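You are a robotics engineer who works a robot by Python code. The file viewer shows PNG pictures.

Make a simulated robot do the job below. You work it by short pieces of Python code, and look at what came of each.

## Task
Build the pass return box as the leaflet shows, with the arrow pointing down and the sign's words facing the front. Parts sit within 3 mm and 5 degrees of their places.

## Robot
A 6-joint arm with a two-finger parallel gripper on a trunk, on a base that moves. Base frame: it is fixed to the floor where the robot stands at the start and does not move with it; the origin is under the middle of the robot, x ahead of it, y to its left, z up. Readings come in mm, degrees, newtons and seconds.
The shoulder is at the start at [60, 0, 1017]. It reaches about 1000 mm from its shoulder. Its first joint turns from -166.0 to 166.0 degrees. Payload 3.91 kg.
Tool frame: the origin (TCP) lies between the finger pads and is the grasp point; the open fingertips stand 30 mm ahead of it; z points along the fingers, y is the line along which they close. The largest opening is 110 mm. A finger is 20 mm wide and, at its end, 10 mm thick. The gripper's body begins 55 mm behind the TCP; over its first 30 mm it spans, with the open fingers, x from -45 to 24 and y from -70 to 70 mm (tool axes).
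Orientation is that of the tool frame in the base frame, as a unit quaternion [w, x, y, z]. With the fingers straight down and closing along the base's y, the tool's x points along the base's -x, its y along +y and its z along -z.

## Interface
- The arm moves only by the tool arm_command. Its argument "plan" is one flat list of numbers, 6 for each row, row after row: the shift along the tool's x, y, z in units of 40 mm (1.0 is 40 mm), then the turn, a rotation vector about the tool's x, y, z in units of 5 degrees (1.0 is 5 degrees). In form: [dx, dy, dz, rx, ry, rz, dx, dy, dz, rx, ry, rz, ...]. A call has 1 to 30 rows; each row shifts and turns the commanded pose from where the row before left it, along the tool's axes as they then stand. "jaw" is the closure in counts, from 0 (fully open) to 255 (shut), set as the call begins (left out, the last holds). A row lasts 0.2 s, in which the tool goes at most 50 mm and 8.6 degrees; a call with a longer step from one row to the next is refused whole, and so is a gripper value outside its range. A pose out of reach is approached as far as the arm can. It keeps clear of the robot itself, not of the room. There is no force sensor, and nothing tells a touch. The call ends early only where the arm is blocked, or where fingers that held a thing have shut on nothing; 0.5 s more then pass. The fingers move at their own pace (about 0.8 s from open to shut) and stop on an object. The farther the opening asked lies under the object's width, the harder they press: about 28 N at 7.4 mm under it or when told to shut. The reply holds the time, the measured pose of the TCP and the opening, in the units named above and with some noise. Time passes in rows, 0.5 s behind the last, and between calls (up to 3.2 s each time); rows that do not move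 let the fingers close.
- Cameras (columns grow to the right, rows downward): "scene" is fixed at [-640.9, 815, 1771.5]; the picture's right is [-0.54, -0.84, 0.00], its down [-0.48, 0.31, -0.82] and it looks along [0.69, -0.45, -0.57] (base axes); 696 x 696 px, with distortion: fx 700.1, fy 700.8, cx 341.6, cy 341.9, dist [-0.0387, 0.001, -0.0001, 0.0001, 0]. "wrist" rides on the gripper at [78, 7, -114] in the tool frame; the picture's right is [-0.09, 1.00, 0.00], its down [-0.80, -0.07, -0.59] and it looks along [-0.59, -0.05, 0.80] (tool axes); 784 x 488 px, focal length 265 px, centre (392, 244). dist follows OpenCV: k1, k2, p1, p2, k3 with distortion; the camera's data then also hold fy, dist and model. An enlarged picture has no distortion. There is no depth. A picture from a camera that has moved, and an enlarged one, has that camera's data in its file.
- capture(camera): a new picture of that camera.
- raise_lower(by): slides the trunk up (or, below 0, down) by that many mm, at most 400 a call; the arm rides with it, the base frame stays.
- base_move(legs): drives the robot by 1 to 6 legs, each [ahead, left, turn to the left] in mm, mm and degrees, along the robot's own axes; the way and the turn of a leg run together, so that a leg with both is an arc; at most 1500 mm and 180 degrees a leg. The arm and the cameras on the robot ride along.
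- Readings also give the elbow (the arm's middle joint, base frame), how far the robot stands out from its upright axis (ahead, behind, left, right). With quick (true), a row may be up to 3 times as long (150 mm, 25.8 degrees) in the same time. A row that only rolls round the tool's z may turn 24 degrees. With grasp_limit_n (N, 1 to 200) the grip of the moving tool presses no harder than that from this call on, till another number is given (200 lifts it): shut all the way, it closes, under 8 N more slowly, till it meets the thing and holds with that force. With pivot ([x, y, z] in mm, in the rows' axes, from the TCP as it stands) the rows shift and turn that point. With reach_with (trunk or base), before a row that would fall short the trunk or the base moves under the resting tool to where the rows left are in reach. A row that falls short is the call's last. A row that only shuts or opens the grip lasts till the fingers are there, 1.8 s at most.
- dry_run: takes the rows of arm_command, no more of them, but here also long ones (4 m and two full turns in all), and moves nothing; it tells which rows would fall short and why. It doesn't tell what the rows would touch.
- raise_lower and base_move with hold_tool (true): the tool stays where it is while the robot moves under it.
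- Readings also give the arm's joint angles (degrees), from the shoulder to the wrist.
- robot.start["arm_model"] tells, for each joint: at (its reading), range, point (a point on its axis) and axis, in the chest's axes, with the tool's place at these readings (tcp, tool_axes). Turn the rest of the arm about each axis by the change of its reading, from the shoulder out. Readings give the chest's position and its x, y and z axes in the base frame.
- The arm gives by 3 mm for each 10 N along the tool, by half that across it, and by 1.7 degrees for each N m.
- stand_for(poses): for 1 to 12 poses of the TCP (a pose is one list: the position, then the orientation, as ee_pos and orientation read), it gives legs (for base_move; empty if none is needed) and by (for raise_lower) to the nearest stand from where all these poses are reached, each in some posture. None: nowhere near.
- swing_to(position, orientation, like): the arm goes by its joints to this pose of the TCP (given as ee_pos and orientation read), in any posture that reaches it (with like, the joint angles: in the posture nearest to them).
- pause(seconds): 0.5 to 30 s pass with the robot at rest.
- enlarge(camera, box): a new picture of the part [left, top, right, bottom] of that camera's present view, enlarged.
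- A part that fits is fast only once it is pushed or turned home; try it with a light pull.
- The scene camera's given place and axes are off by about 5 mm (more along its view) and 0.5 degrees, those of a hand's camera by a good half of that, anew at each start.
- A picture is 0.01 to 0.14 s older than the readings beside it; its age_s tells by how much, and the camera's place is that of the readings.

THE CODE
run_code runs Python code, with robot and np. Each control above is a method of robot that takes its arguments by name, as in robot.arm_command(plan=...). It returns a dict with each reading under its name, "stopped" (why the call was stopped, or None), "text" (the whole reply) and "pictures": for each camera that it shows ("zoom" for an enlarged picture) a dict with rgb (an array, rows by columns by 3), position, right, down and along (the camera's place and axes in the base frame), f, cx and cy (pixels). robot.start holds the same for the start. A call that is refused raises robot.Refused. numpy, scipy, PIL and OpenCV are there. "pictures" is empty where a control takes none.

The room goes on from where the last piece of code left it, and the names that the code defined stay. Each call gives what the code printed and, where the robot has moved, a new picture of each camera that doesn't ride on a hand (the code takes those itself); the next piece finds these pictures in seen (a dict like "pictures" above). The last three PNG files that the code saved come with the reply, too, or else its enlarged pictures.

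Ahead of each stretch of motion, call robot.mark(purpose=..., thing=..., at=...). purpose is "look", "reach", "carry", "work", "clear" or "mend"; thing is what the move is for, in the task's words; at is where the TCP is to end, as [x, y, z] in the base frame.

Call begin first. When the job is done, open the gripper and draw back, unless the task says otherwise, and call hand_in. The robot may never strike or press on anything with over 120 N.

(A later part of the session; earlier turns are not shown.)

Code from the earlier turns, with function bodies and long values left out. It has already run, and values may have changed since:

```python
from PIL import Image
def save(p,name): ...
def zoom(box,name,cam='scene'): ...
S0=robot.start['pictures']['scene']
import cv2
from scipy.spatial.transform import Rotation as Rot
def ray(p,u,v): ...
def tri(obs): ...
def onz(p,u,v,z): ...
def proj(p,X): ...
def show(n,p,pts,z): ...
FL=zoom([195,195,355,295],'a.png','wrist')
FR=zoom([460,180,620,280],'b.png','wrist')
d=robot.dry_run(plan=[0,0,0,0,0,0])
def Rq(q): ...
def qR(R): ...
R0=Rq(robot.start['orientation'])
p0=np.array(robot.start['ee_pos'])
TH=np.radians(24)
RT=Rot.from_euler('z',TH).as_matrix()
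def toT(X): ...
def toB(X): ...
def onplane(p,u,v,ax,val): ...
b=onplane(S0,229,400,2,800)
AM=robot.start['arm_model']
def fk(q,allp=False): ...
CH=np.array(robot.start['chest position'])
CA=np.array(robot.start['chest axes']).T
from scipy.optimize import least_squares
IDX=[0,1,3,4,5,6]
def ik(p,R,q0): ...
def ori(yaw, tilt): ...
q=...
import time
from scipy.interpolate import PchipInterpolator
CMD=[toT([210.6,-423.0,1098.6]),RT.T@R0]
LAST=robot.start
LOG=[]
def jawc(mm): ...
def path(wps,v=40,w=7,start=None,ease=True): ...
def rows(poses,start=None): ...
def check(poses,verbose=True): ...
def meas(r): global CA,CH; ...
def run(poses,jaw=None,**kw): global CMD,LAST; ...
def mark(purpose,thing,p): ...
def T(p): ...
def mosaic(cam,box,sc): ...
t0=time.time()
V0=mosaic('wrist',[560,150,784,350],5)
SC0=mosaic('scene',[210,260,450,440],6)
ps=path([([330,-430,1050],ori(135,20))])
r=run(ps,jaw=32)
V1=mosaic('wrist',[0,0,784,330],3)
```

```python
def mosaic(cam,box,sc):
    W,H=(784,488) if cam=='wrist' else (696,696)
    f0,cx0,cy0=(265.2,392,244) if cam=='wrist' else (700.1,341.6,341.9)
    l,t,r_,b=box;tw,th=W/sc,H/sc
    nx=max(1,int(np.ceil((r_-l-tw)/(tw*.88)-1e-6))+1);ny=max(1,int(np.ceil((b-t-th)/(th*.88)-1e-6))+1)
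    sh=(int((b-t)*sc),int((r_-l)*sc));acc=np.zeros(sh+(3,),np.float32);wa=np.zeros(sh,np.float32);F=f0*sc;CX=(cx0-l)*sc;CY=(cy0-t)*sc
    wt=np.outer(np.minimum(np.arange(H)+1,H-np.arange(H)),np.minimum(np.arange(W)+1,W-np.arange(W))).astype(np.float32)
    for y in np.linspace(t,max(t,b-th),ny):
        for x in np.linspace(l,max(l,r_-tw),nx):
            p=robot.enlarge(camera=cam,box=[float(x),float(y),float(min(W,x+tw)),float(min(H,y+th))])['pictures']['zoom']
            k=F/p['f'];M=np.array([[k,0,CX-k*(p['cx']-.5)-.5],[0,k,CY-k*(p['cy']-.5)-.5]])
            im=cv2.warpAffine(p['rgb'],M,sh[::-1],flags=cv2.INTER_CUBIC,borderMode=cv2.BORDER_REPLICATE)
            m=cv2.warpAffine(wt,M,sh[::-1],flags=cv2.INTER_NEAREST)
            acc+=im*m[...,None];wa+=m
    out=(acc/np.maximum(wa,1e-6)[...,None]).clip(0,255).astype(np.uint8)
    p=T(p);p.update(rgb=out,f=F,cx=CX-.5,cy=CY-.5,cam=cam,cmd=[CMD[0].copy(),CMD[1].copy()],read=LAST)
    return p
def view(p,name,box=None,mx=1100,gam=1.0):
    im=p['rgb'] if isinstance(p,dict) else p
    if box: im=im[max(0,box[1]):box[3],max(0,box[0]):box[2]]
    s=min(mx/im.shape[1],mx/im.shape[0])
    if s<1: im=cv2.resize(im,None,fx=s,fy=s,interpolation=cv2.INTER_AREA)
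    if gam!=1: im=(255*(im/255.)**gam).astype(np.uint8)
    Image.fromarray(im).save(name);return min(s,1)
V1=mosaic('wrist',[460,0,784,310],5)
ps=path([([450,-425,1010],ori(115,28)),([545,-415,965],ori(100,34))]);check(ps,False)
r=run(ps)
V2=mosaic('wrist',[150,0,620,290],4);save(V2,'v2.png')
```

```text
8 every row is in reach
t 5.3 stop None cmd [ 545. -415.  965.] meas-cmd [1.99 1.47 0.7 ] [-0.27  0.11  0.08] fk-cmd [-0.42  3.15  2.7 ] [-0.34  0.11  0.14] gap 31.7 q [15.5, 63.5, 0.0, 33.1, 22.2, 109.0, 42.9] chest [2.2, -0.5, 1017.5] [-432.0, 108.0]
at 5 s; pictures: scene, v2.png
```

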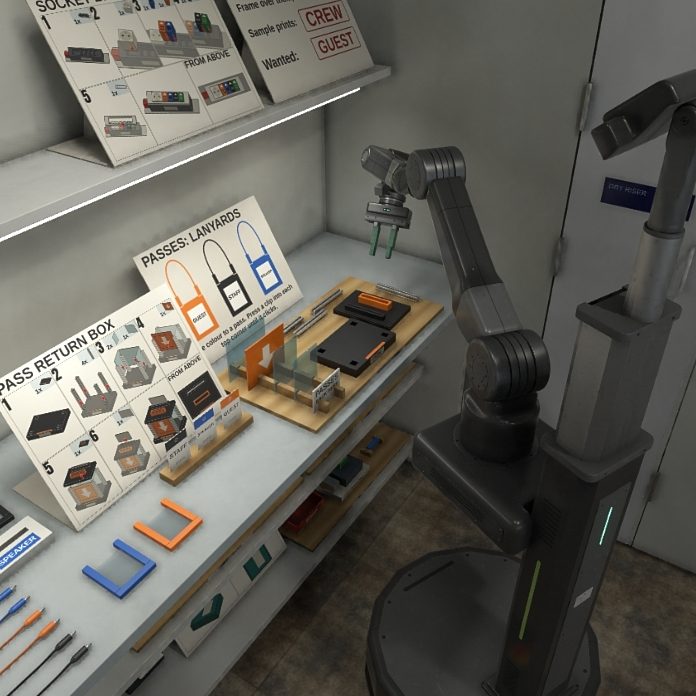

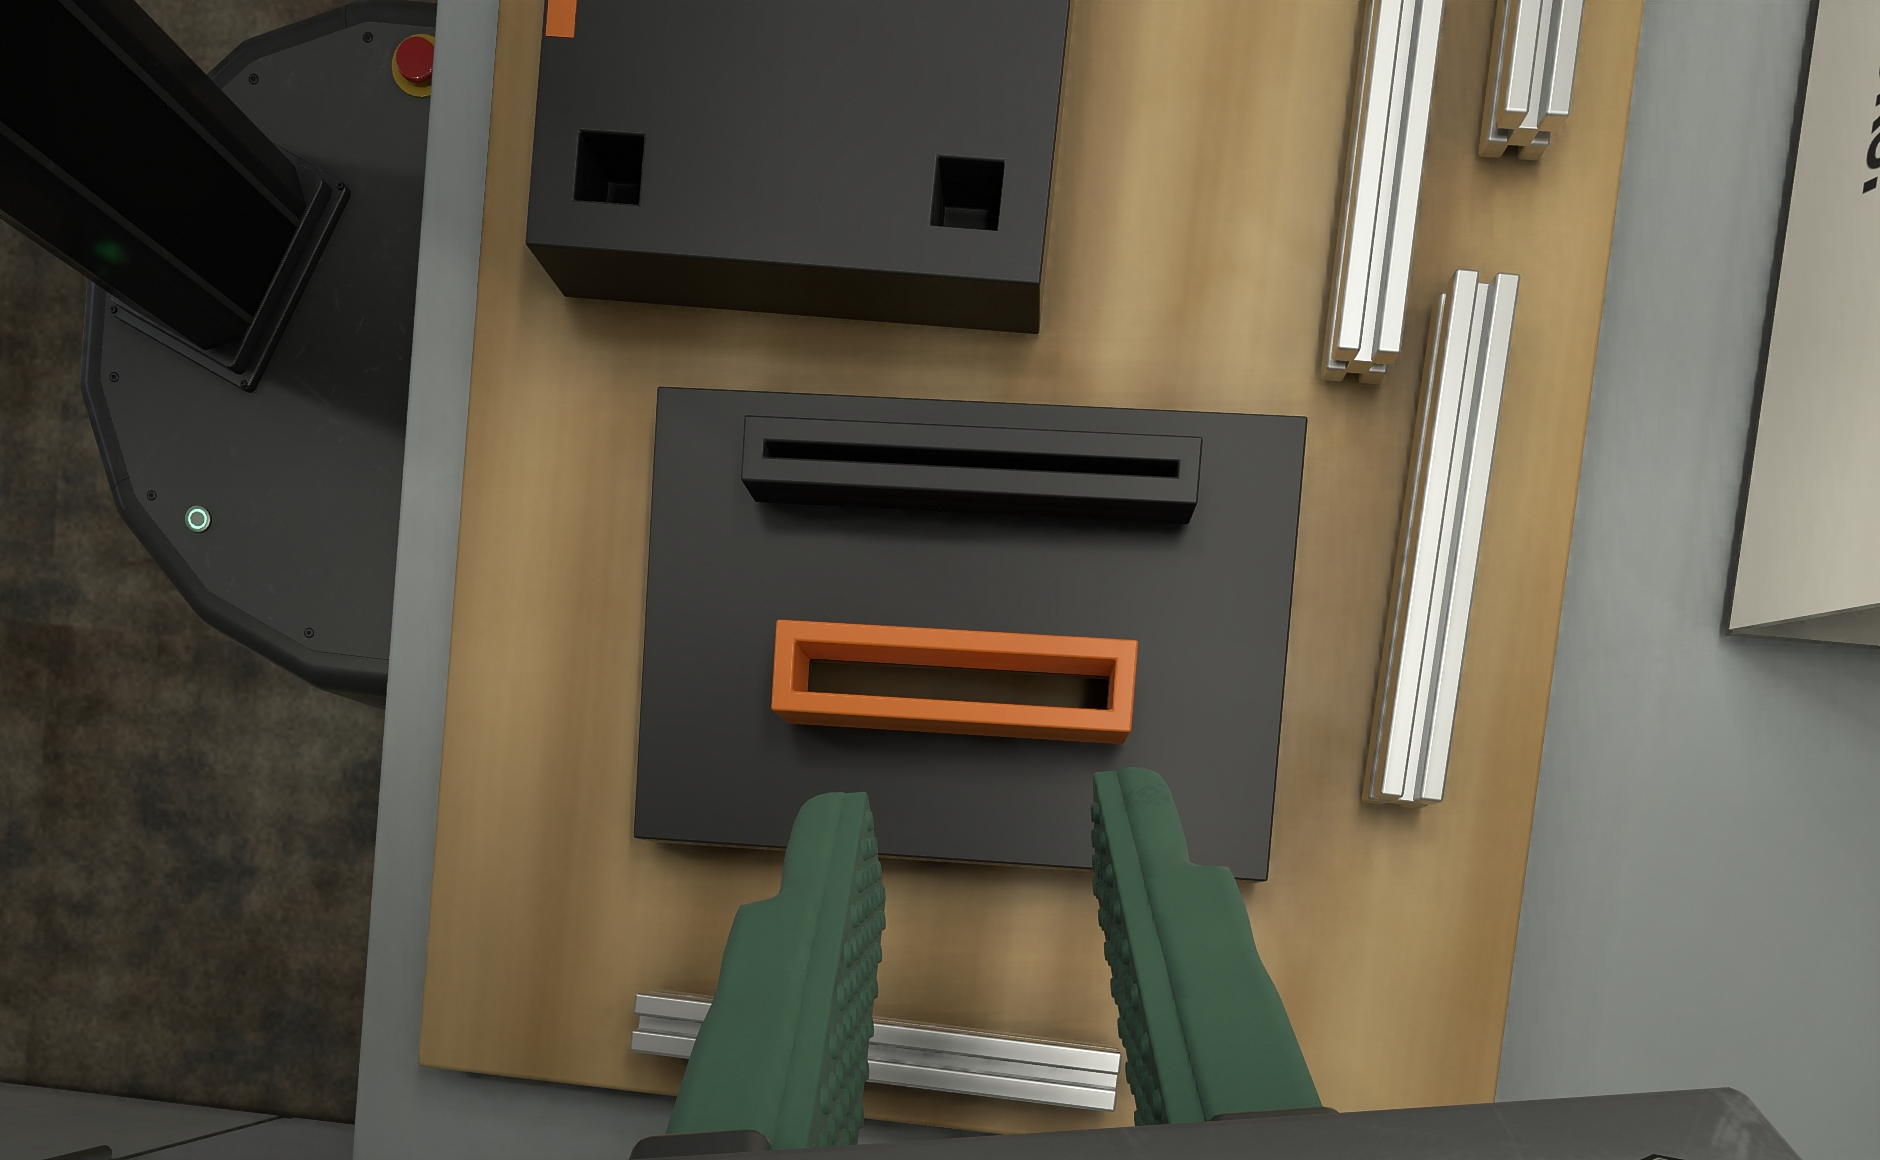

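View /workdir/runs/start0/v2.png

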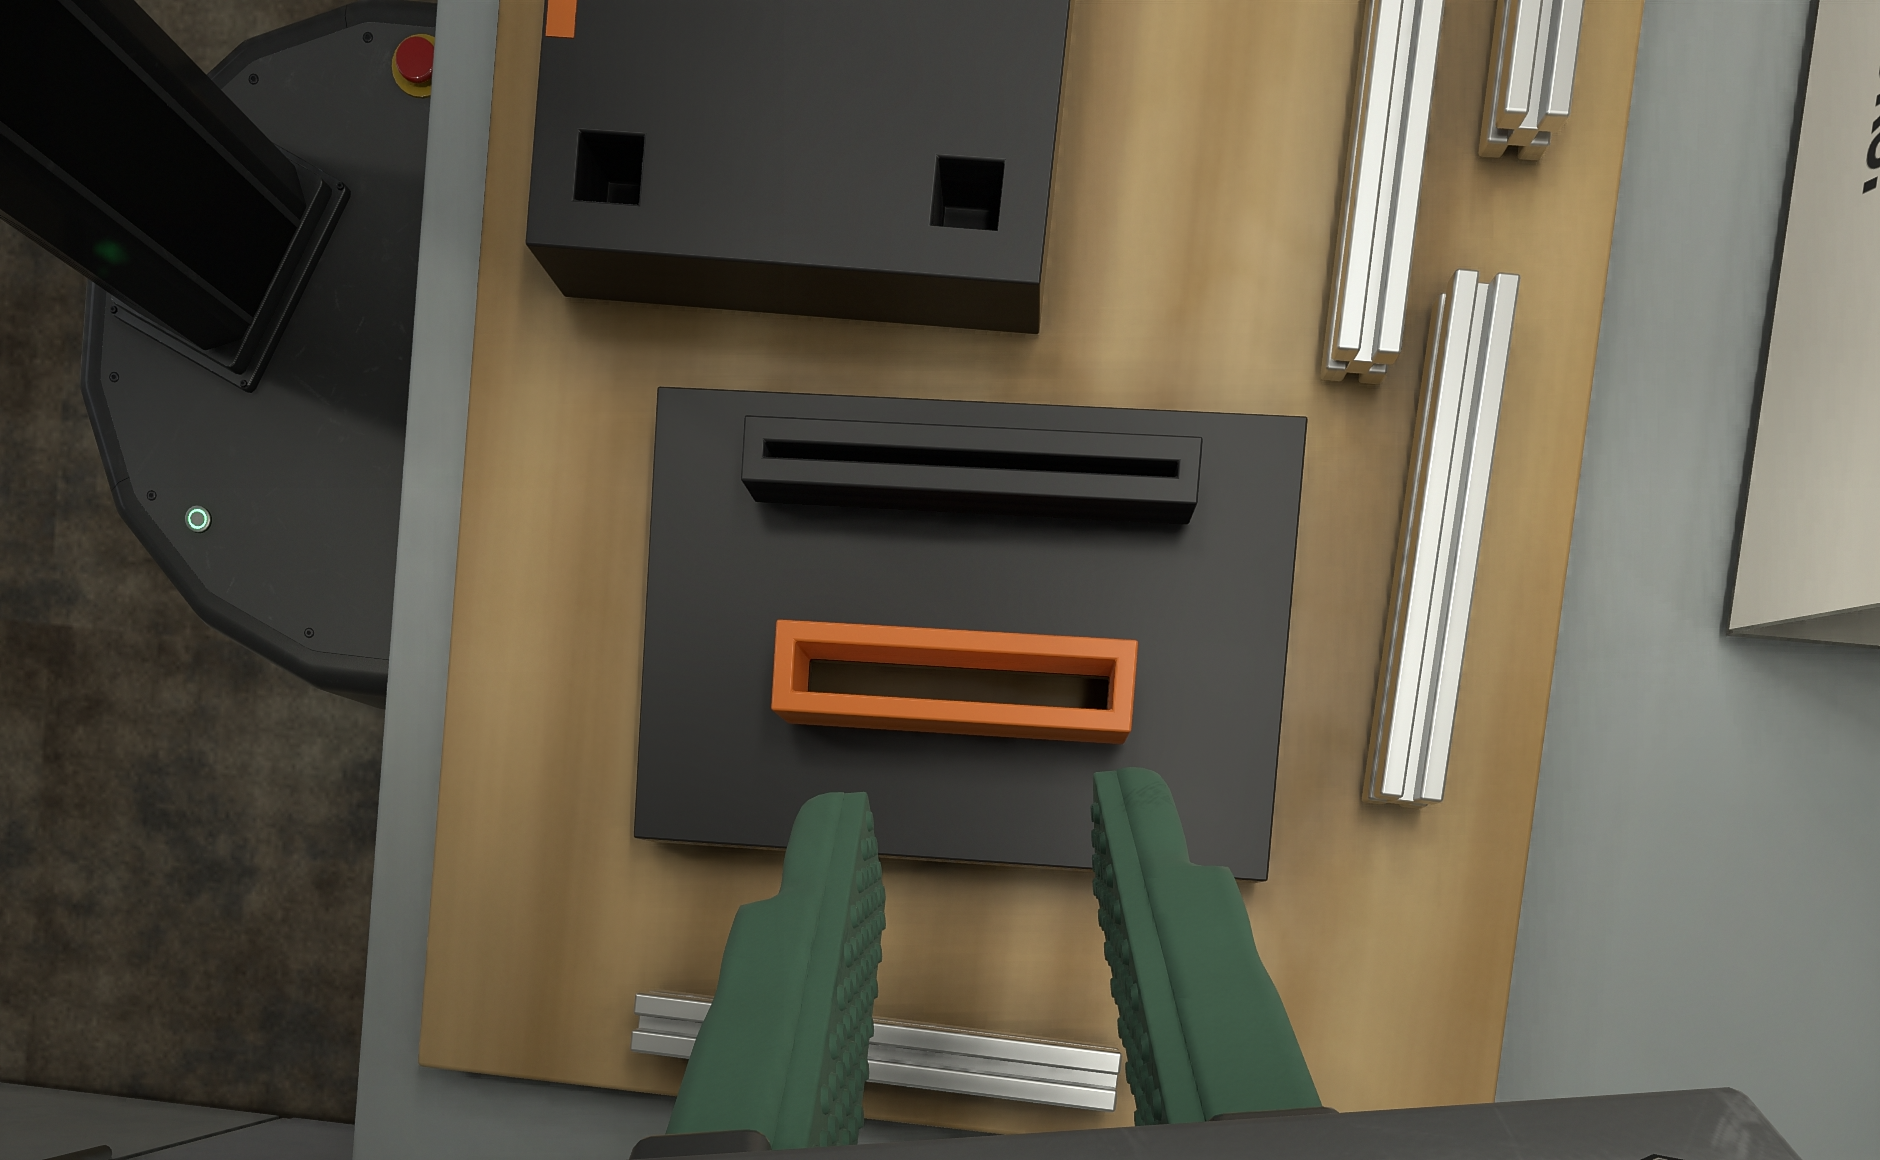

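```python
save(V1,'v1.png');save(SC0,'s0.png');save(V0,'v0.png')
for V in (V0,V1,V2):
    p,R=V['cmd'];C=np.stack([V['right'],V['down'],V['along']],1)
    rd=V['read'];pm=toT(rd['ee_pos']);Rm=RT.T@Rq(rd['orientation'])
    print(R.T@(V['position']-p),np.degrees(Rot.from_matrix(R.T@C).as_rotvec()),'|',Rm.T@(V['position']-pm),np.degrees(Rot.from_matrix(Rm.T@C).as_rotvec()))
```

```text
[  76.8     6.23 -113.19] [-27.59 -30.21  91.49] | [  75.8     6.43 -113.39] [-27.59 -30.21  91.49]
[  78.03    7.35 -112.92] [-27.42 -30.36  91.14] | [  77.34    5.21 -113.37] [-27.43 -30.16  91.37]
[  79.07    9.15 -113.49] [-27.66 -30.62  91.49] | [  77.28    6.58 -113.88] [-27.59 -30.29  91.57]
at 5 s; pictures: v1.png, s0.png, v0.png
```

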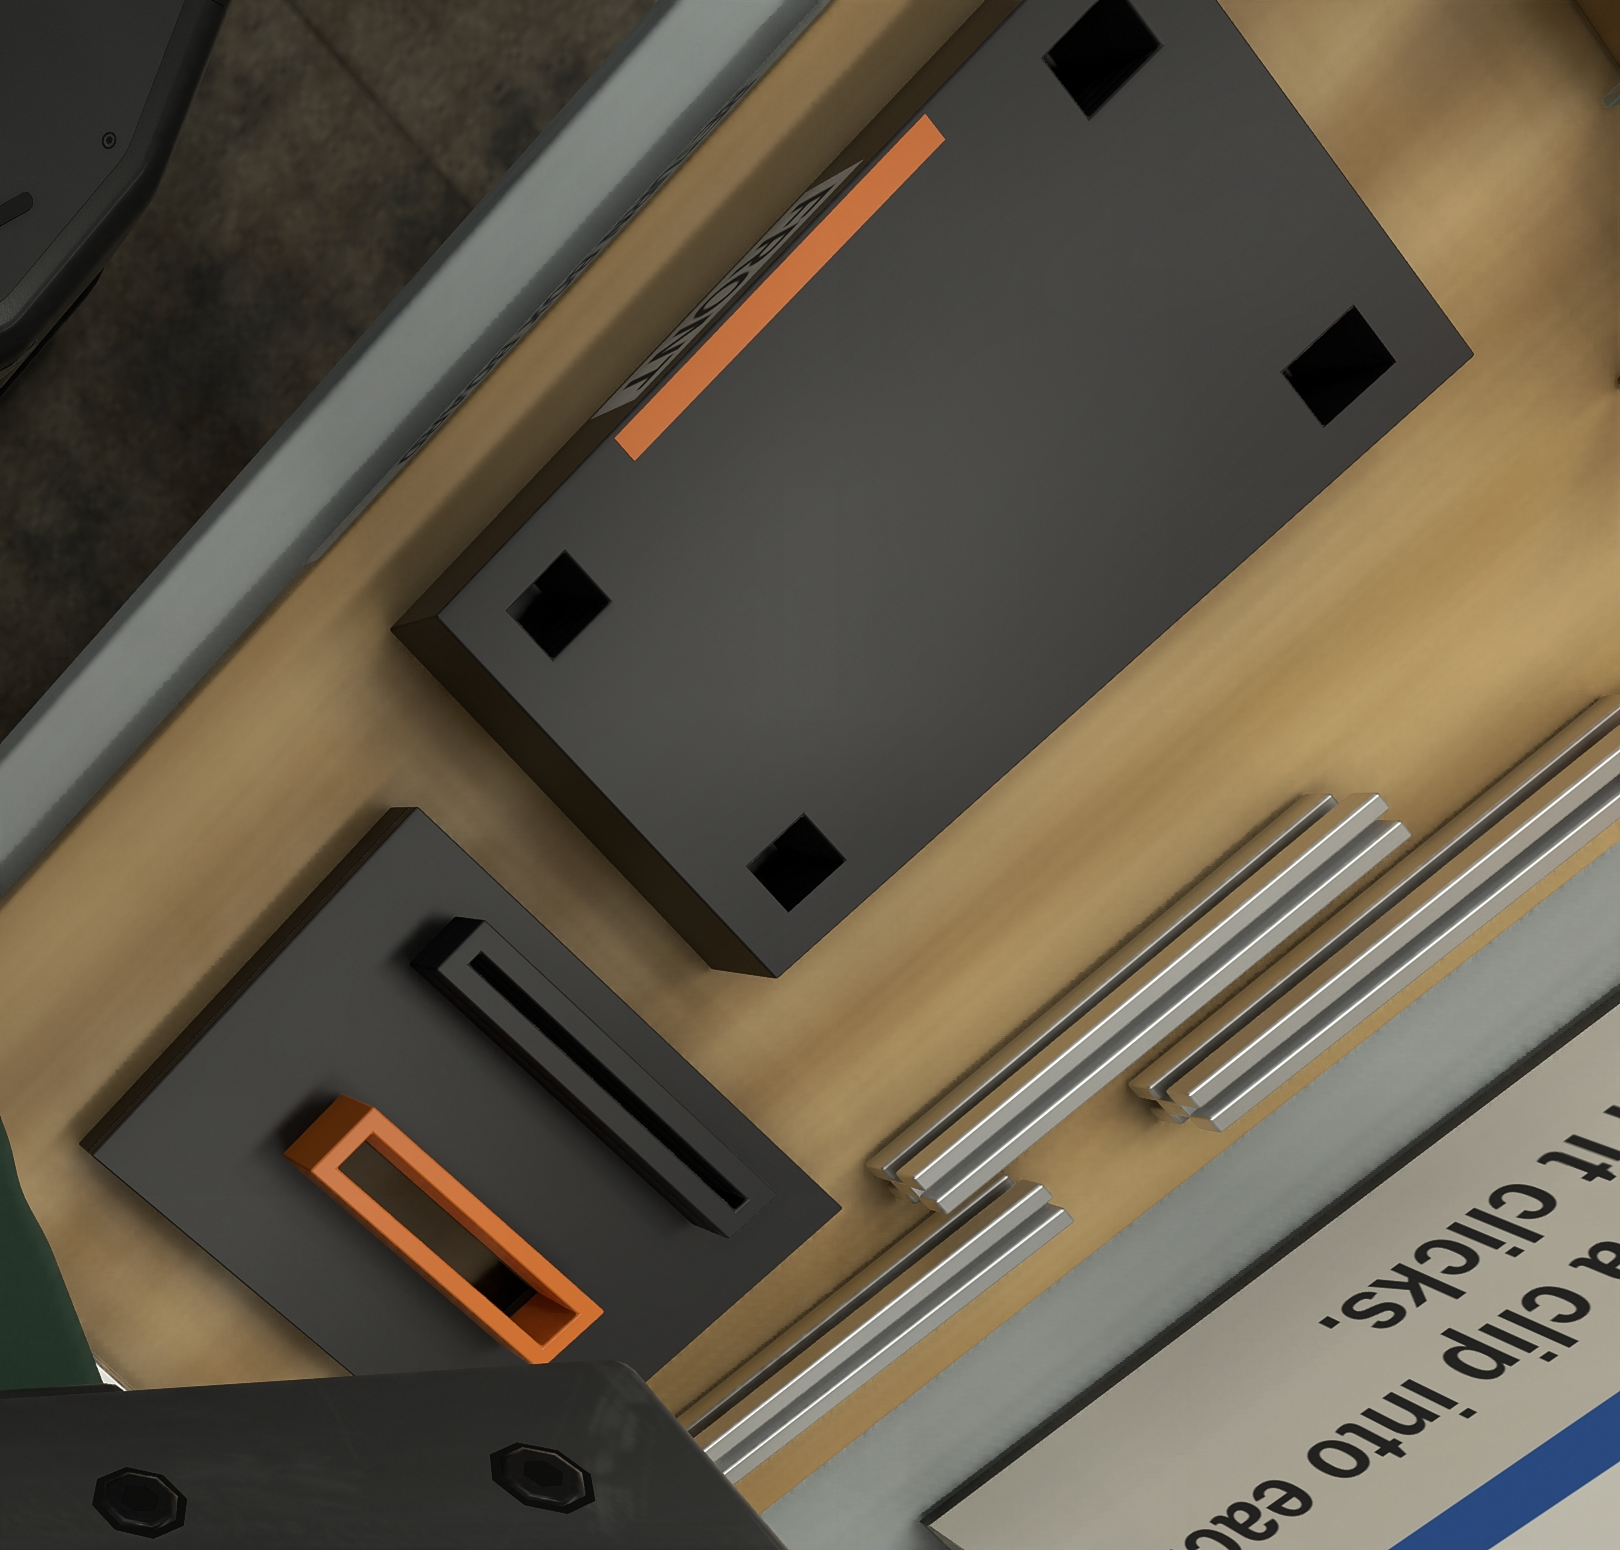

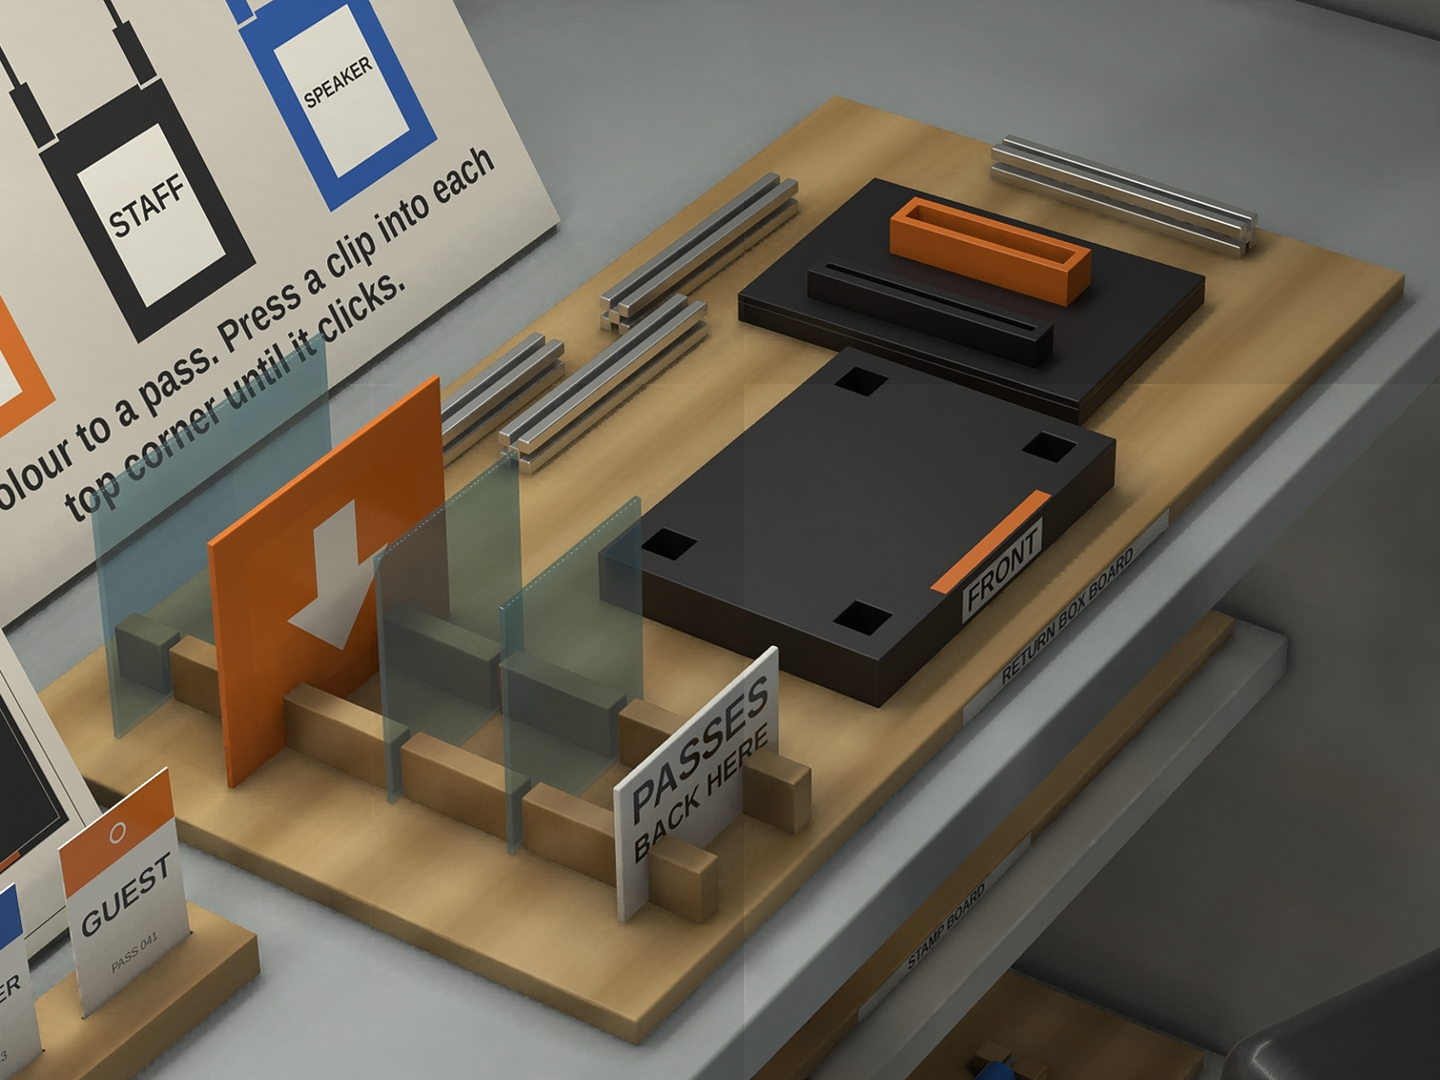

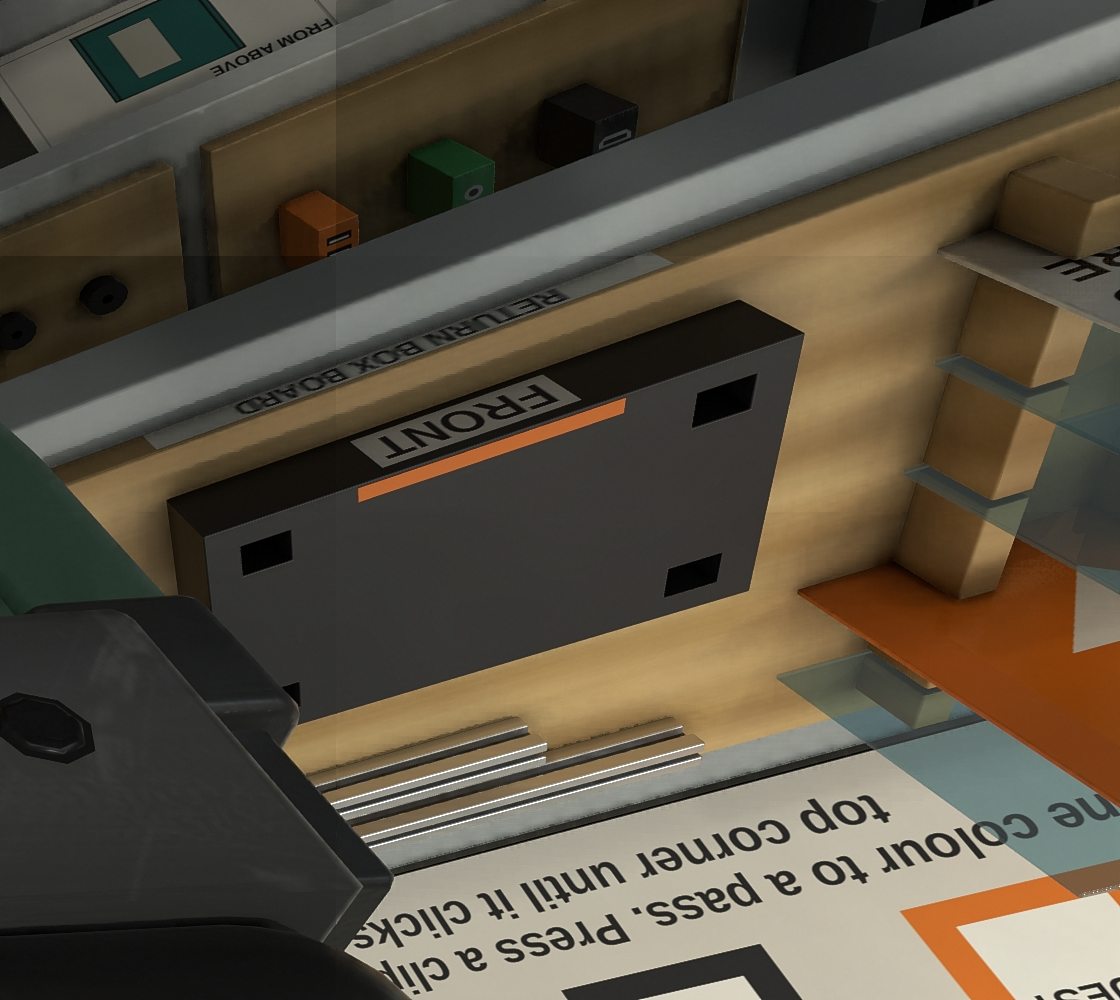

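```python
M=dict(z0=810,bU=470,bV=-157,byaw=0,bH=22,bu=65,bv=90,hu=45,hv=70,su=8.3,sv=9.2,st1=64,st2=56,stv=40,stz=0.3,
 lU=520,lV=-325,lyaw=2,la=82,lb=57,lH=14,cb=-17,ca=44,cw=11,cH=32,ob=35,oa=56,ow=8,oH=28,sa=51,sw=2,fz=30,fw=10,fo=0)
def Rz(d): c,s=np.cos(np.radians(d)),np.sin(np.radians(d));return np.array([[c,-s,0],[s,c,0],[0,0,1]])
def mp(M,k):
    B=lambda *x: Rz(M['byaw'])@np.array(x)+[M['bU'],M['bV'],M['z0']]
    L=lambda *x: Rz(M['lyaw'])@np.array(x)+[M['lU'],M['lV'],M['z0']]
    n=k[0];s=[1 if c=='+' else -1 for c in k[1:]]
    if n=='t': return B(s[0]*M['bu'],s[1]*M['bv'],M['bH'])
    if n=='b': return B(s[0]*M['bu'],s[1]*M['bv'],0)
    if n=='h': return B(s[0]*M['hu']+s[2]*M['su'],s[1]*M['hv']+s[3]*M['sv'],M['bH'])
    if n=='r': return B(-M['st1'] if s[0]<0 else -M['st2'],s[1]*M['stv'],M['bH']+M['stz'])
    if n=='l': return L(s[0]*M['la'],s[1]*M['lb'],M['lH'])
    if n=='c': return L(s[0]*M['ca'],M['cb']+s[1]*M['cw'],M['cH'])
    if n=='o': return L(s[0]*M['oa'],M['ob']+s[1]*M['ow'],M['oH'])
    if n=='s': return L(s[0]*M['sa'],M['ob']+s[1]*M['sw'],M['oH'])
def P_(s):
    t=s.split();return {t[i]:(float(t[i+1]),float(t[i+2])) for i in range(0,len(t),3)}
V1['pts']=P_('t-- 438 617 t+- 777 977 t++ 1474 353 b-- 390 629 b+- 711 968 h---- 506 610 h---+ 565 549 h--++ 611 600 h--+- 553 660 h+--- 747 866 h+--+ 804 813 h+-++ 846 859 h+-+- 788 911 h++-- 1282 372 h++-+ 1354 305 h++++ 1396 361 h+++- 1323 427 h-+-- 1042 58 h-+++ 1163 45 h-++- 1089 120 r-- 614.5 438.5 r+- 634 460 r-+ 925 114 r++ 945 139 l-+ 417 807 l++ 841 1208 l-- 94 1155 c-+ 372 1108 c-- 311 1170 c++ 603 1311 o-+ 483 921 o-- 438 967 o++ 775 1196 o+- 729 1238 s-+ 481 951 s-- 469 963 s++ 748 1199 s+- 736 1210')
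V2['pts']=P_('t-- 526 243 t+- 1039 283 b-- 566 296 b+- 1038 333 h---- 574 202 h---+ 580 129 h--++ 646 133 h--+- 640 206 h+--- 931 226 h+--+ 937 155 h+-++ 1005 159 h+-+- 998 231 r-- 545.5 36 r+- 574 37.5 l-+ 657 387 l++ 1307 417 l+- 1267 880 l-- 634 837 c-+ 777 620 c++ 1138 641 c+- 1131 731 c-- 772 709 o-+ 745 416 o++ 1202 437 o+- 1197 502 o-- 742 479 s-+ 764 439 s++ 1180 460 s+- 1179 478 s-- 763 457')
SC0['pts']=P_('t-+ 879 659 t-- 1115 438 t+- 846 346 t++ 599 553 b-+ 879 707 b-- 1114 484 h-+++ 833 624 h-+-+ 869 636 h-+-- 893 612 h-++- 856 600 h--++ 1021 451 h---+ 1057 462 h---- 1078 441 h--+- 1042 431 h+-++ 834 386 h+--+ 867 396 h+--- 889 377 h+-+- 855 367 h++++ 640 549 h++-+ 674 560 h++-- 699 538 h+++- 664 527 r++ 930 588 r-+ 946 593 r-- 1051 495 r+- 1036 490 l++ 738 294 l-+ 1079 402 l-- 1205 275 l+- 875 178 c++ 890 217 c-+ 1067 270 c-- 1091 248 c+- 914 197')
V0['pts']=P_('t-+ 804 334 t-- 205 537 t++ 749 590 b-+ 739 299 b-- 167 499 h-+-- 698 391 h-+-+ 757 373 h-+++ 751 409 h-++- 693 427 h---- 241 546 h---+ 292 530 h--++ 292 560 h--+- 242 576 h++-- 668 569 h++-+ 722 553 h++++ 717 582 h+++- 664 597 r-- 358 487 r+- 359 502 r-+ 626 398 r++ 624 414')
FING=[(FL,(1,-1),110,(523,42)),(FL,(-1,-1),110,(566,172)),(FR,(1,1),110,(157,36)),(FR,(-1,1),110,(136,178)),(V2,(1,-1),31.7,(866,792)),(V2,(1,1),31.7,(1095,772))]
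HP0=np.array([77.5,6.6,-113.7]);HR0=Rot.from_rotvec(np.radians([-27.55,-30.23,91.47])).as_matrix()
rv=lambda x: Rot.from_rotvec(np.radians(x)).as_matrix()
vr=lambda R: np.degrees(Rot.from_matrix(R).as_rotvec())
def given(V): return V['position'],Rot.from_matrix(np.stack([V['right'],V['down'],V['along']],1)).as_matrix()
def pj(V,c,X):
    Y=(np.asarray(X,float)-c[0])@c[1];return np.stack([V['cx']+V['f']*Y[...,0]/Y[...,2],V['cy']+V['f']*Y[...,1]/Y[...,2]],-1)
def BA(views,M,fix={}):
    keys=list(M);n=len(keys)
    def unpack(x):
        m=dict(zip(keys,x[:n]));he=(HP0+x[n:n+3],rv(x[n+3:n+6])@HR0);cs=[]
        for i,V in enumerate(views):
            g=given(V);d=x[n+6+6*i:n+12+6*i];cs.append((g[0]+d[:3],rv(d[3:])@g[1]))
        return m,he,cs
    def f(x):
        m,he,cs=unpack(x);res=[x[n:n+3]/2.5,x[n+3:n+6]/.3,[(m['fz']-30)/.7,(m['fw']-10)/1,m['fo']/1]]+[[(m[k]-v)/s] for k,(v,s) in fix.items()]
        for V,s,g,uv in FING: res.append((pj(V,he,[s[0]*m['fw'],s[1]*(g/2+m['fo']),m['fz']])-uv)/2.5)
        for i,(V,c) in enumerate(zip(views,cs)):
            res.append((pj(V,c,[mp(m,k) for k in V['pts']])-np.array(list(V['pts'].values()))).ravel()/.8)
            g=given(V)
            if V['cam']=='scene': res+=[(c[0]-g[0])/6,vr(c[1]@g[1].T)/.5]
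            else:
                Rt=c[1]@he[1].T;pt=c[0]-Rt@he[0]
                res+=[(pt+Rt@HP0-g[0])/.7,vr(Rt@HR0@g[1].T)/.12,(pt-toT(V['read']['ee_pos']))/.7,vr(Rt@(RT.T@Rq(V['read']['orientation'])).T)/.12]
        return np.concatenate(res)
    s=least_squares(f,np.r_[[M[k] for k in keys],np.zeros(6+6*len(views))],loss='soft_l1',f_scale=2)
    m,he,cs=unpack(s.x);sd=np.sqrt(np.diag(np.linalg.pinv(s.jac.T@s.jac)))
    print(' '.join(f'{k}={m[k]:.2f}({e:.2f})' for k,e in zip(keys,sd)));print('he',s.x[n:n+6],sd[n:n+6])
    for V,c in zip(views,cs):
        V['c']=c;e=pj(V,c,[mp(m,k) for k in V['pts']])-np.array(list(V['pts'].values()))
        if V['cam']=='scene': print('scene',e.std().round(2),c[0]-V['position'],vr(c[1]@given(V)[1].T))
        else:
            Rt=c[1]@he[1].T;pt=c[0]-Rt@he[0];print('wrist',e.std().round(2),'tool-cmd',pt-V['cmd'][0],vr(Rt@V['cmd'][1].T),'tool-read',pt-toT(V['read']['ee_pos']))
    return m,he
M,HE=BA([V0,V1,V2,SC0],M)
def cray(V,u,v):
    d=V['c'][1]@np.array([(u-V['cx'])/V['f'],(v-V['cy'])/V['f'],1]);return V['c'][0],d/np.linalg.norm(d)
def cz(V,u,v,z,ax=2):
    o,d=cray(V,u,v);return o+d*(z-o[ax])/d[ax]
def ctri(obs):
    A=np.zeros((3,3));b=np.zeros(3);R=[]
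    for p,u,v in obs:
        o,d=cray(p,u,v);Mx=np.eye(3)-np.outer(d,d);A+=Mx;b+=Mx@o;R.append((o,Mx))
    X=np.linalg.solve(A,b);return X,[round(float(np.linalg.norm(Mx@(X-o))),2) for o,Mx in R]
print(ctri([(V2,1457,270),(V1,1037,1180)]),ctri([(V2,1520,275),(V1,1074,1219)]),ctri([(V2,1338,348),(V1,913,1180)]),ctri([(V2,1400,352),(V1,950,1213)]))
```

```text
z0=810.97(1.15) bU=474.81(0.59) bV=-163.28(0.71) byaw=-0.40(0.09) bH=22.71(0.14) bu=64.57(0.13) bv=89.71(0.18) hu=44.96(0.09) hv=69.97(0.14) su=8.33(0.04) sv=8.43(0.04) st1=63.53(0.15) st2=56.46(0.14) stv=40.06(0.10) stz=0.39(0.09) lU=527.35(0.51) lV=-336.91(0.56) lyaw=1.57(0.09) la=83.17(0.18) lb=58.16(0.14) lH=13.76(0.25) cb=-15.02(0.12) ca=43.79(0.11) cw=10.65(0.08) cH=31.98(0.25) ob=38.06(0.14) oa=55.72(0.13) ow=7.46(0.08) oH=27.91(0.25) sa=50.81(0.13) sw=2.03(0.07) fz=29.87(0.65) fw=9.66(0.17) fo=0.88(0.32)
he [ 1.97 -1.58  1.87  0.01 -0.12  0.28] [0.58 0.25 1.03 0.07 0.08 0.08]
wrist 0.75 tool-cmd [-0.11 -0.38 -0.19] [ 0.02 -0.02 -0.  ] tool-read [ 0.88 -0.61  0.01]
wrist 0.68 tool-cmd [ 0.53  1.58 -0.46] [-0.15  0.07  0.25] tool-read [-0.49 -0.16 -0.36]
wrist 0.58 tool-cmd [1.9  1.19 0.7 ] [-0.3   0.1   0.03] tool-read [-0.09 -0.28 -0.  ]
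scene 0.77 [-2.07  3.05  1.21] [-0.06 -0.52 -0.17]
(array([ 641.42, -238.26,  824.22]), [0.03, 0.03]) (array([ 656.18, -239.32,  826.09]), [0.21, 0.21]) (array([ 613.82, -260.84,  827.86]), [0.05, 0.05]) (array([ 629.22, -260.06,  827.23]), [0.36, 0.36])
at 5 s; pictures: none, as the robot has not moved
```

```python
Z0=M['z0']
def postfrom(V,e0,e1,z):
    A=[cz(V,*x,z) for x in e0];B=[cz(V,*x,z) for x in e1];a=np.mean(A,0);b=np.mean(B,0)
    yaw=np.degrees(np.arctan2(*(b-a)[1::-1]));print(a,b,'len',np.linalg.norm(b-a).round(2),'w',np.linalg.norm(A[0]-A[1]).round(2),np.linalg.norm(B[0]-B[1]).round(2),'yaw',yaw.round(2));return a,yaw
P3=postfrom(V2,[(1443,800),(1381,794)],[(1457,270),(1520,275)],Z0+15)
P4=postfrom(V2,[(637,995),(632,1049)],[(1121,1053),(1114,1110)],Z0+15)
P2=postfrom(V1,[(913,1180),(950,1213)],[(1376,793),(1411,834)],Z0+15)
a=np.mean([cz(V2,1505,110,Z0+15),cz(V2,1569,115,Z0+15)],0);print(a,cz(V1,1186,1098,Z0+15),cz(V1,1619,748,Z0+15))
def hd(yaw): return np.array([np.cos(np.radians(yaw)),np.sin(np.radians(yaw)),0])
UP=np.array([0,0,1.])
OFF=np.array([1.9,1.3,0.5])
g=P3[0]+3*hd(P3[1]);g[2]=Z0+29.7
pre=g+32*UP-14*hd(P3[1])-OFF
ps=path([(pre+[-22,-14,36],ori(92,42)),(pre,ori(P3[1],45))]);check(ps)
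r=run(ps,jaw=32)
V3=mosaic('wrist',[0,0,520,290],3);save(V3,'v.png')
```

```text
[ 645.49 -368.48  825.97] [ 648.5  -239.39  825.97] len 129.13 w 15.51 15.27 yaw 88.66
[ 450.26 -446.4   825.97] [ 579.39 -448.63  825.97] len 129.14 w 14.57 15.09 yaw -0.99
[ 623.05 -259.62  825.97] [ 623.07 -130.35  825.97] len 129.26 w 15.15 15.17 yaw 89.99
[ 655.37 -201.11  825.97] [ 649.01 -201.73  825.97] [648.88 -88.68 825.97]
[ 563. -412.  956.] [ 15.  67.   0.  28.  25. 111.  46.] 0.0
[ 592. -405.  937.] [ 14.  72.   0.  22.  29. 113.  51.] 0.0
[ 618. -396.  913.] [ 14.  76.   0.  17.  33. 113.  56.] 0.0
[ 637. -386.  884.] [ 13.  80.   0.  14.  37. 112.  60.] 0.0
[ 643. -381.  872.] [ 13.  81.   0.  13.  38. 111.  60.] 0.0
5 every row is in reach
t 6.7 stop None cmd [ 643.34 -380.78  872.17] meas-cmd [-1.13  1.37  0.33] [ 0.03  0.13 -0.2 ] fk-cmd [-1.66  3.39  1.5 ] [-0.03  0.09 -0.07] gap 31.7 q [12.6, 80.1, 0.0, 15.0, 37.9, 110.1, 60.1] chest [2.4, -0.4, 1017.6] [-432.0, 108.0]
at 7 s; pictures: scene, v.png
```

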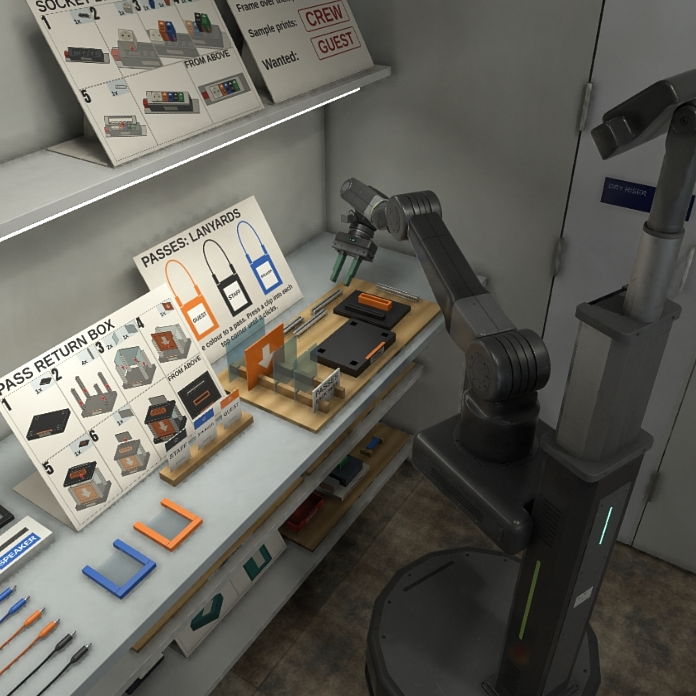

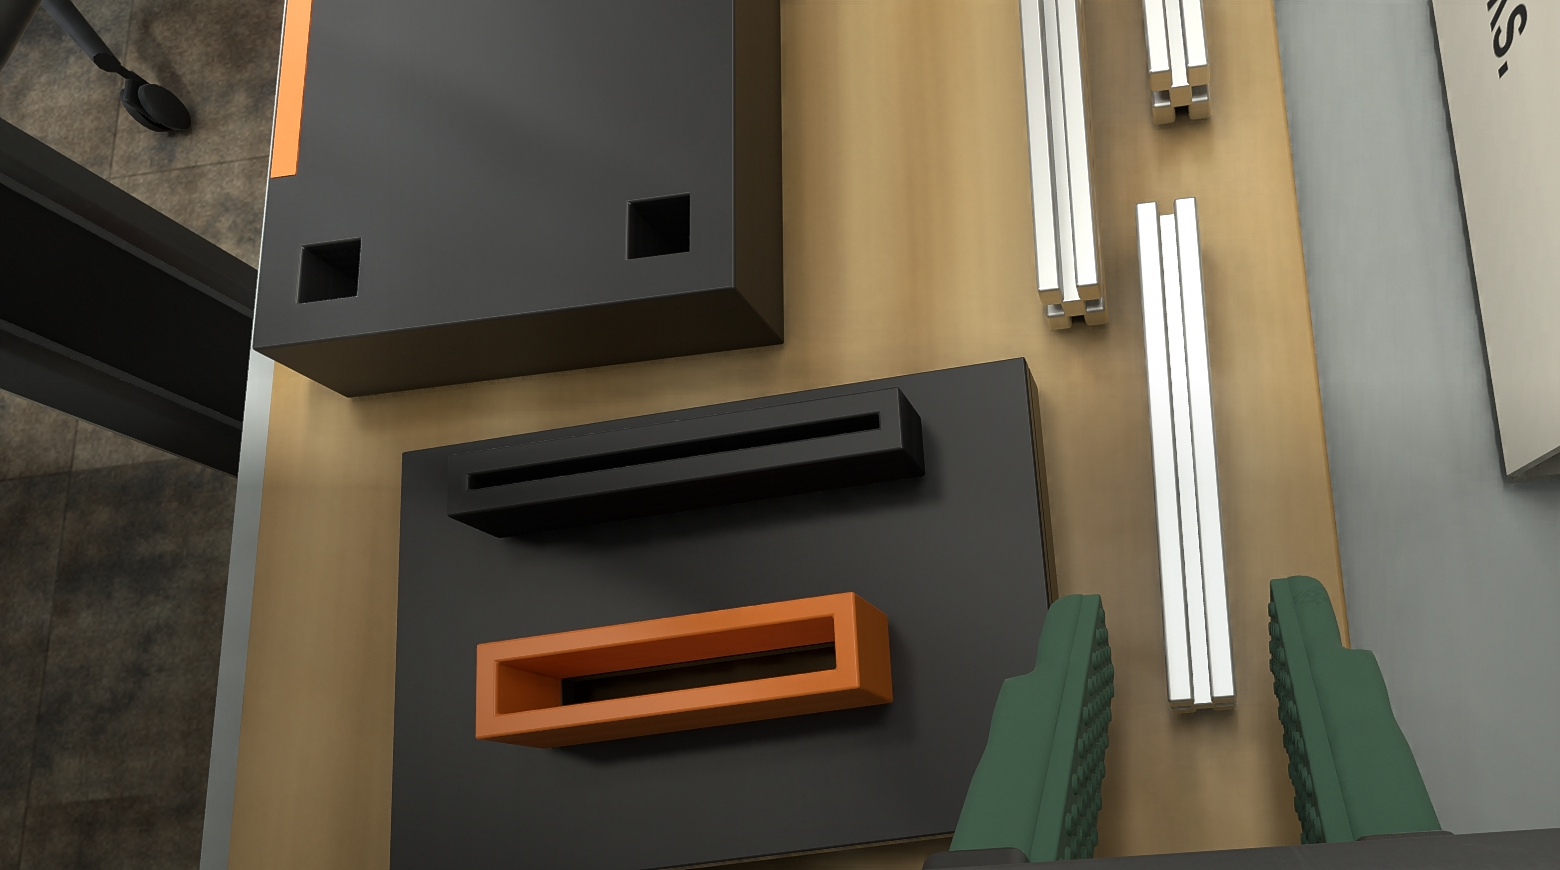

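```python
V3['pts']=P_('t-- 253 348 t+- 734 288 b-- 350 397 b+- 783 343 h---- 297 304 h---+ 303 245 h--++ 361 238 h--+- 358 296 h+--- 626 260 h+--+ 626 201 h+-++ 690 193 h+-+- 690 252 r-- 272 177.5 r+- 296 174.5 l-+ 402 452 l++ 1025 357 c-+ 477 645 c++ 854 592 c+- 857 690 c-- 475 739 o++ 899 387 o+- 902 448 o-- 447 515 s-+ 467 474 s++ 880 412 s+- 881 429 s-- 467 490')
M,HE=BA([V0,V1,V2,V3,SC0],M,fix={'hu':(45,.02),'hv':(70,.02)})
Z0=M['z0']
P3=postfrom(V3,[(1168,700),(1236,696)],[(1137,204),(1195,198)],Z0+15)
print(ctri([(V3,1137,204),(V2,1457,270)]),ctri([(V3,1236,696),(V2,1443,800)]))
def tool(V):
    Rt=V['c'][1]@HE[1].T;return V['c'][0]-Rt@HE[0],Rt
def scene(box,sc=6):
    S=mosaic('scene',box,sc);S['c']=SC0['c'];return S
def sbox(X,h=58):
    u,v=pj(dict(f=700.1,cx=341.6,cy=341.9),SC0['c'],X);return [int(u-h),int(v-h),int(u-h)+2*h,int(v-h)+2*h]
def draw(V,segs,im=None,col=(255,0,255),c=None):
    im=V['rgb'].copy() if im is None else im
    for a,b in segs:
        q=pj(V,c or V['c'],[a,b]);cv2.line(im,tuple(np.round(q[0]*16).astype(int).tolist()),tuple(np.round(q[1]*16).astype(int).tolist()),col,1,cv2.LINE_AA,4)
    return im
def fsegs(t,g):
    out=[]
    for s in (1,-1):
        q=[t[0]+t[1]@np.array([x,s*(g/2+M['fo']),z]) for x,z in ((10,0),(10,M['fz']),(-10,M['fz']),(-10,0))];out+=list(zip(q,q[1:]))
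    return out
t=tool(V3);S=scene(sbox(t[0]));view(draw(S,fsegs(t,31.7)),'s.png')
```

```text
z0=811.60(1.03) bU=474.81(0.49) bV=-163.09(0.45) byaw=-0.40(0.08) bH=22.75(0.11) bu=64.62(0.07) bv=89.75(0.07) hu=44.99(0.02) hv=70.00(0.02) su=8.35(0.04) sv=8.44(0.03) st1=63.54(0.10) st2=56.50(0.10) stv=40.08(0.06) stz=0.35(0.08) lU=527.45(0.39) lV=-336.82(0.47) lyaw=1.56(0.08) la=83.30(0.11) lb=58.23(0.10) lH=13.81(0.19) cb=-15.06(0.11) ca=43.83(0.08) cw=10.76(0.06) cH=31.97(0.20) ob=38.12(0.11) oa=55.80(0.09) ow=7.51(0.07) oH=27.88(0.17) sa=50.91(0.08) sw=2.05(0.06) fz=29.68(0.64) fw=9.68(0.16) fo=0.98(0.29)
he [ 2.26 -1.61  1.41  0.   -0.16  0.26] [0.53 0.22 0.94 0.06 0.07 0.07]
wrist 0.76 tool-cmd [-0.2  -0.42 -0.15] [ 0.03 -0.01 -0.02] tool-read [ 0.8  -0.65  0.05]
wrist 0.71 tool-cmd [ 0.32  1.66 -0.2 ] [-0.14  0.08  0.23] tool-read [-0.71 -0.08 -0.1 ]
wrist 0.56 tool-cmd [1.97 1.32 1.16] [-0.28  0.11  0.02] tool-read [-0.03 -0.15  0.46]
wrist 0.7 tool-cmd [ 0.63  1.46 -0.4 ] [-0.03  0.14 -0.15] tool-read [ 1.76  0.09 -0.74]
scene 0.78 [-3.18  3.78  2.47] [-0.05 -0.54 -0.15]
[ 645.43 -368.11  826.6 ] [ 648.58 -238.94  826.6 ] len 129.21 w 15.74 14.86 yaw 88.61
(array([ 641.09, -239.14,  826.94]), [0.15, 0.15]) (array([ 653.28, -368.57,  827.23]), [0.0, 0.0])
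at 7 s; pictures: s.png
```

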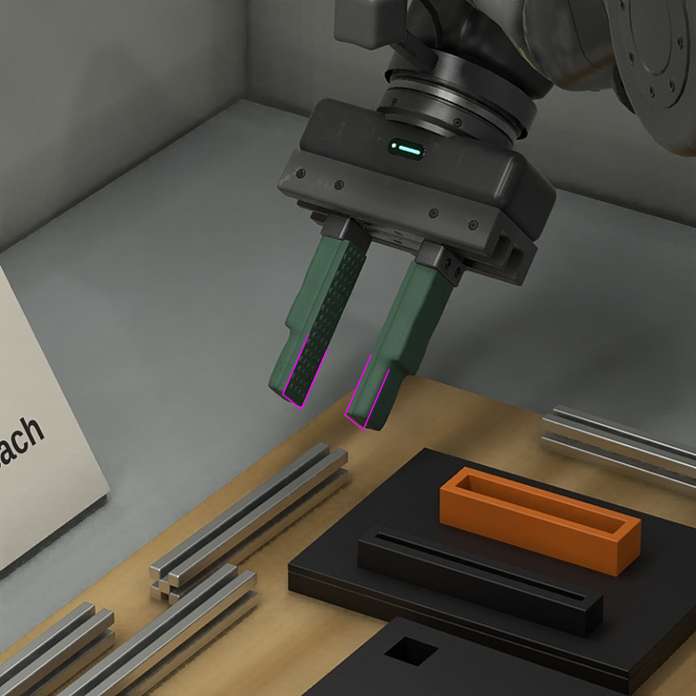

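```python
def offs(V):
    t=tool(V);return t[0]-V['cmd'][0],t[1]@V['cmd'][1].T
OFF,OFR=offs(V3)
g=P3[0]+3*hd(P3[1]);g[2]=Z0+29.6
mark('reach','post',g)
run(path([(g-OFF,OFR.T@ori(P3[1],45))],v=20))
run([tuple(CMD)],jaw=0)
V4=mosaic('wrist',[0,0,520,290],3);save(V4,'v.png')
S4=scene(sbox(g+[0,30,0]));save(S4,'s.png')
```

```text
t 7.6 stop None cmd [ 644.87 -366.57  841.6 ] meas-cmd [ 0.47  0.87 -0.5 ] [-0.06  0.18 -0.22] fk-cmd [-1.57  2.4   1.04] [-0.13  0.11 -0.14] gap 31.7 q [11.7, 81.0, 0.0, 18.2, 37.4, 106.2, 58.1] chest [2.4, -0.4, 1017.5] [-432.0, 108.0]
t 8.6 stop None cmd [ 644.87 -366.57  841.6 ] meas-cmd [ 0.62  0.69 -0.4 ] [ 0.12  0.29 -0.17] fk-cmd [-1.08  2.39  1.01] [-0.05  0.1  -0.17] gap 15.0 q [11.7, 81.1, 0.0, 18.0, 37.5, 106.3, 58.2] chest [2.4, -0.4, 1017.5] [-432.0, 108.0]
at 9 s; pictures: scene, v.png, s.png
```

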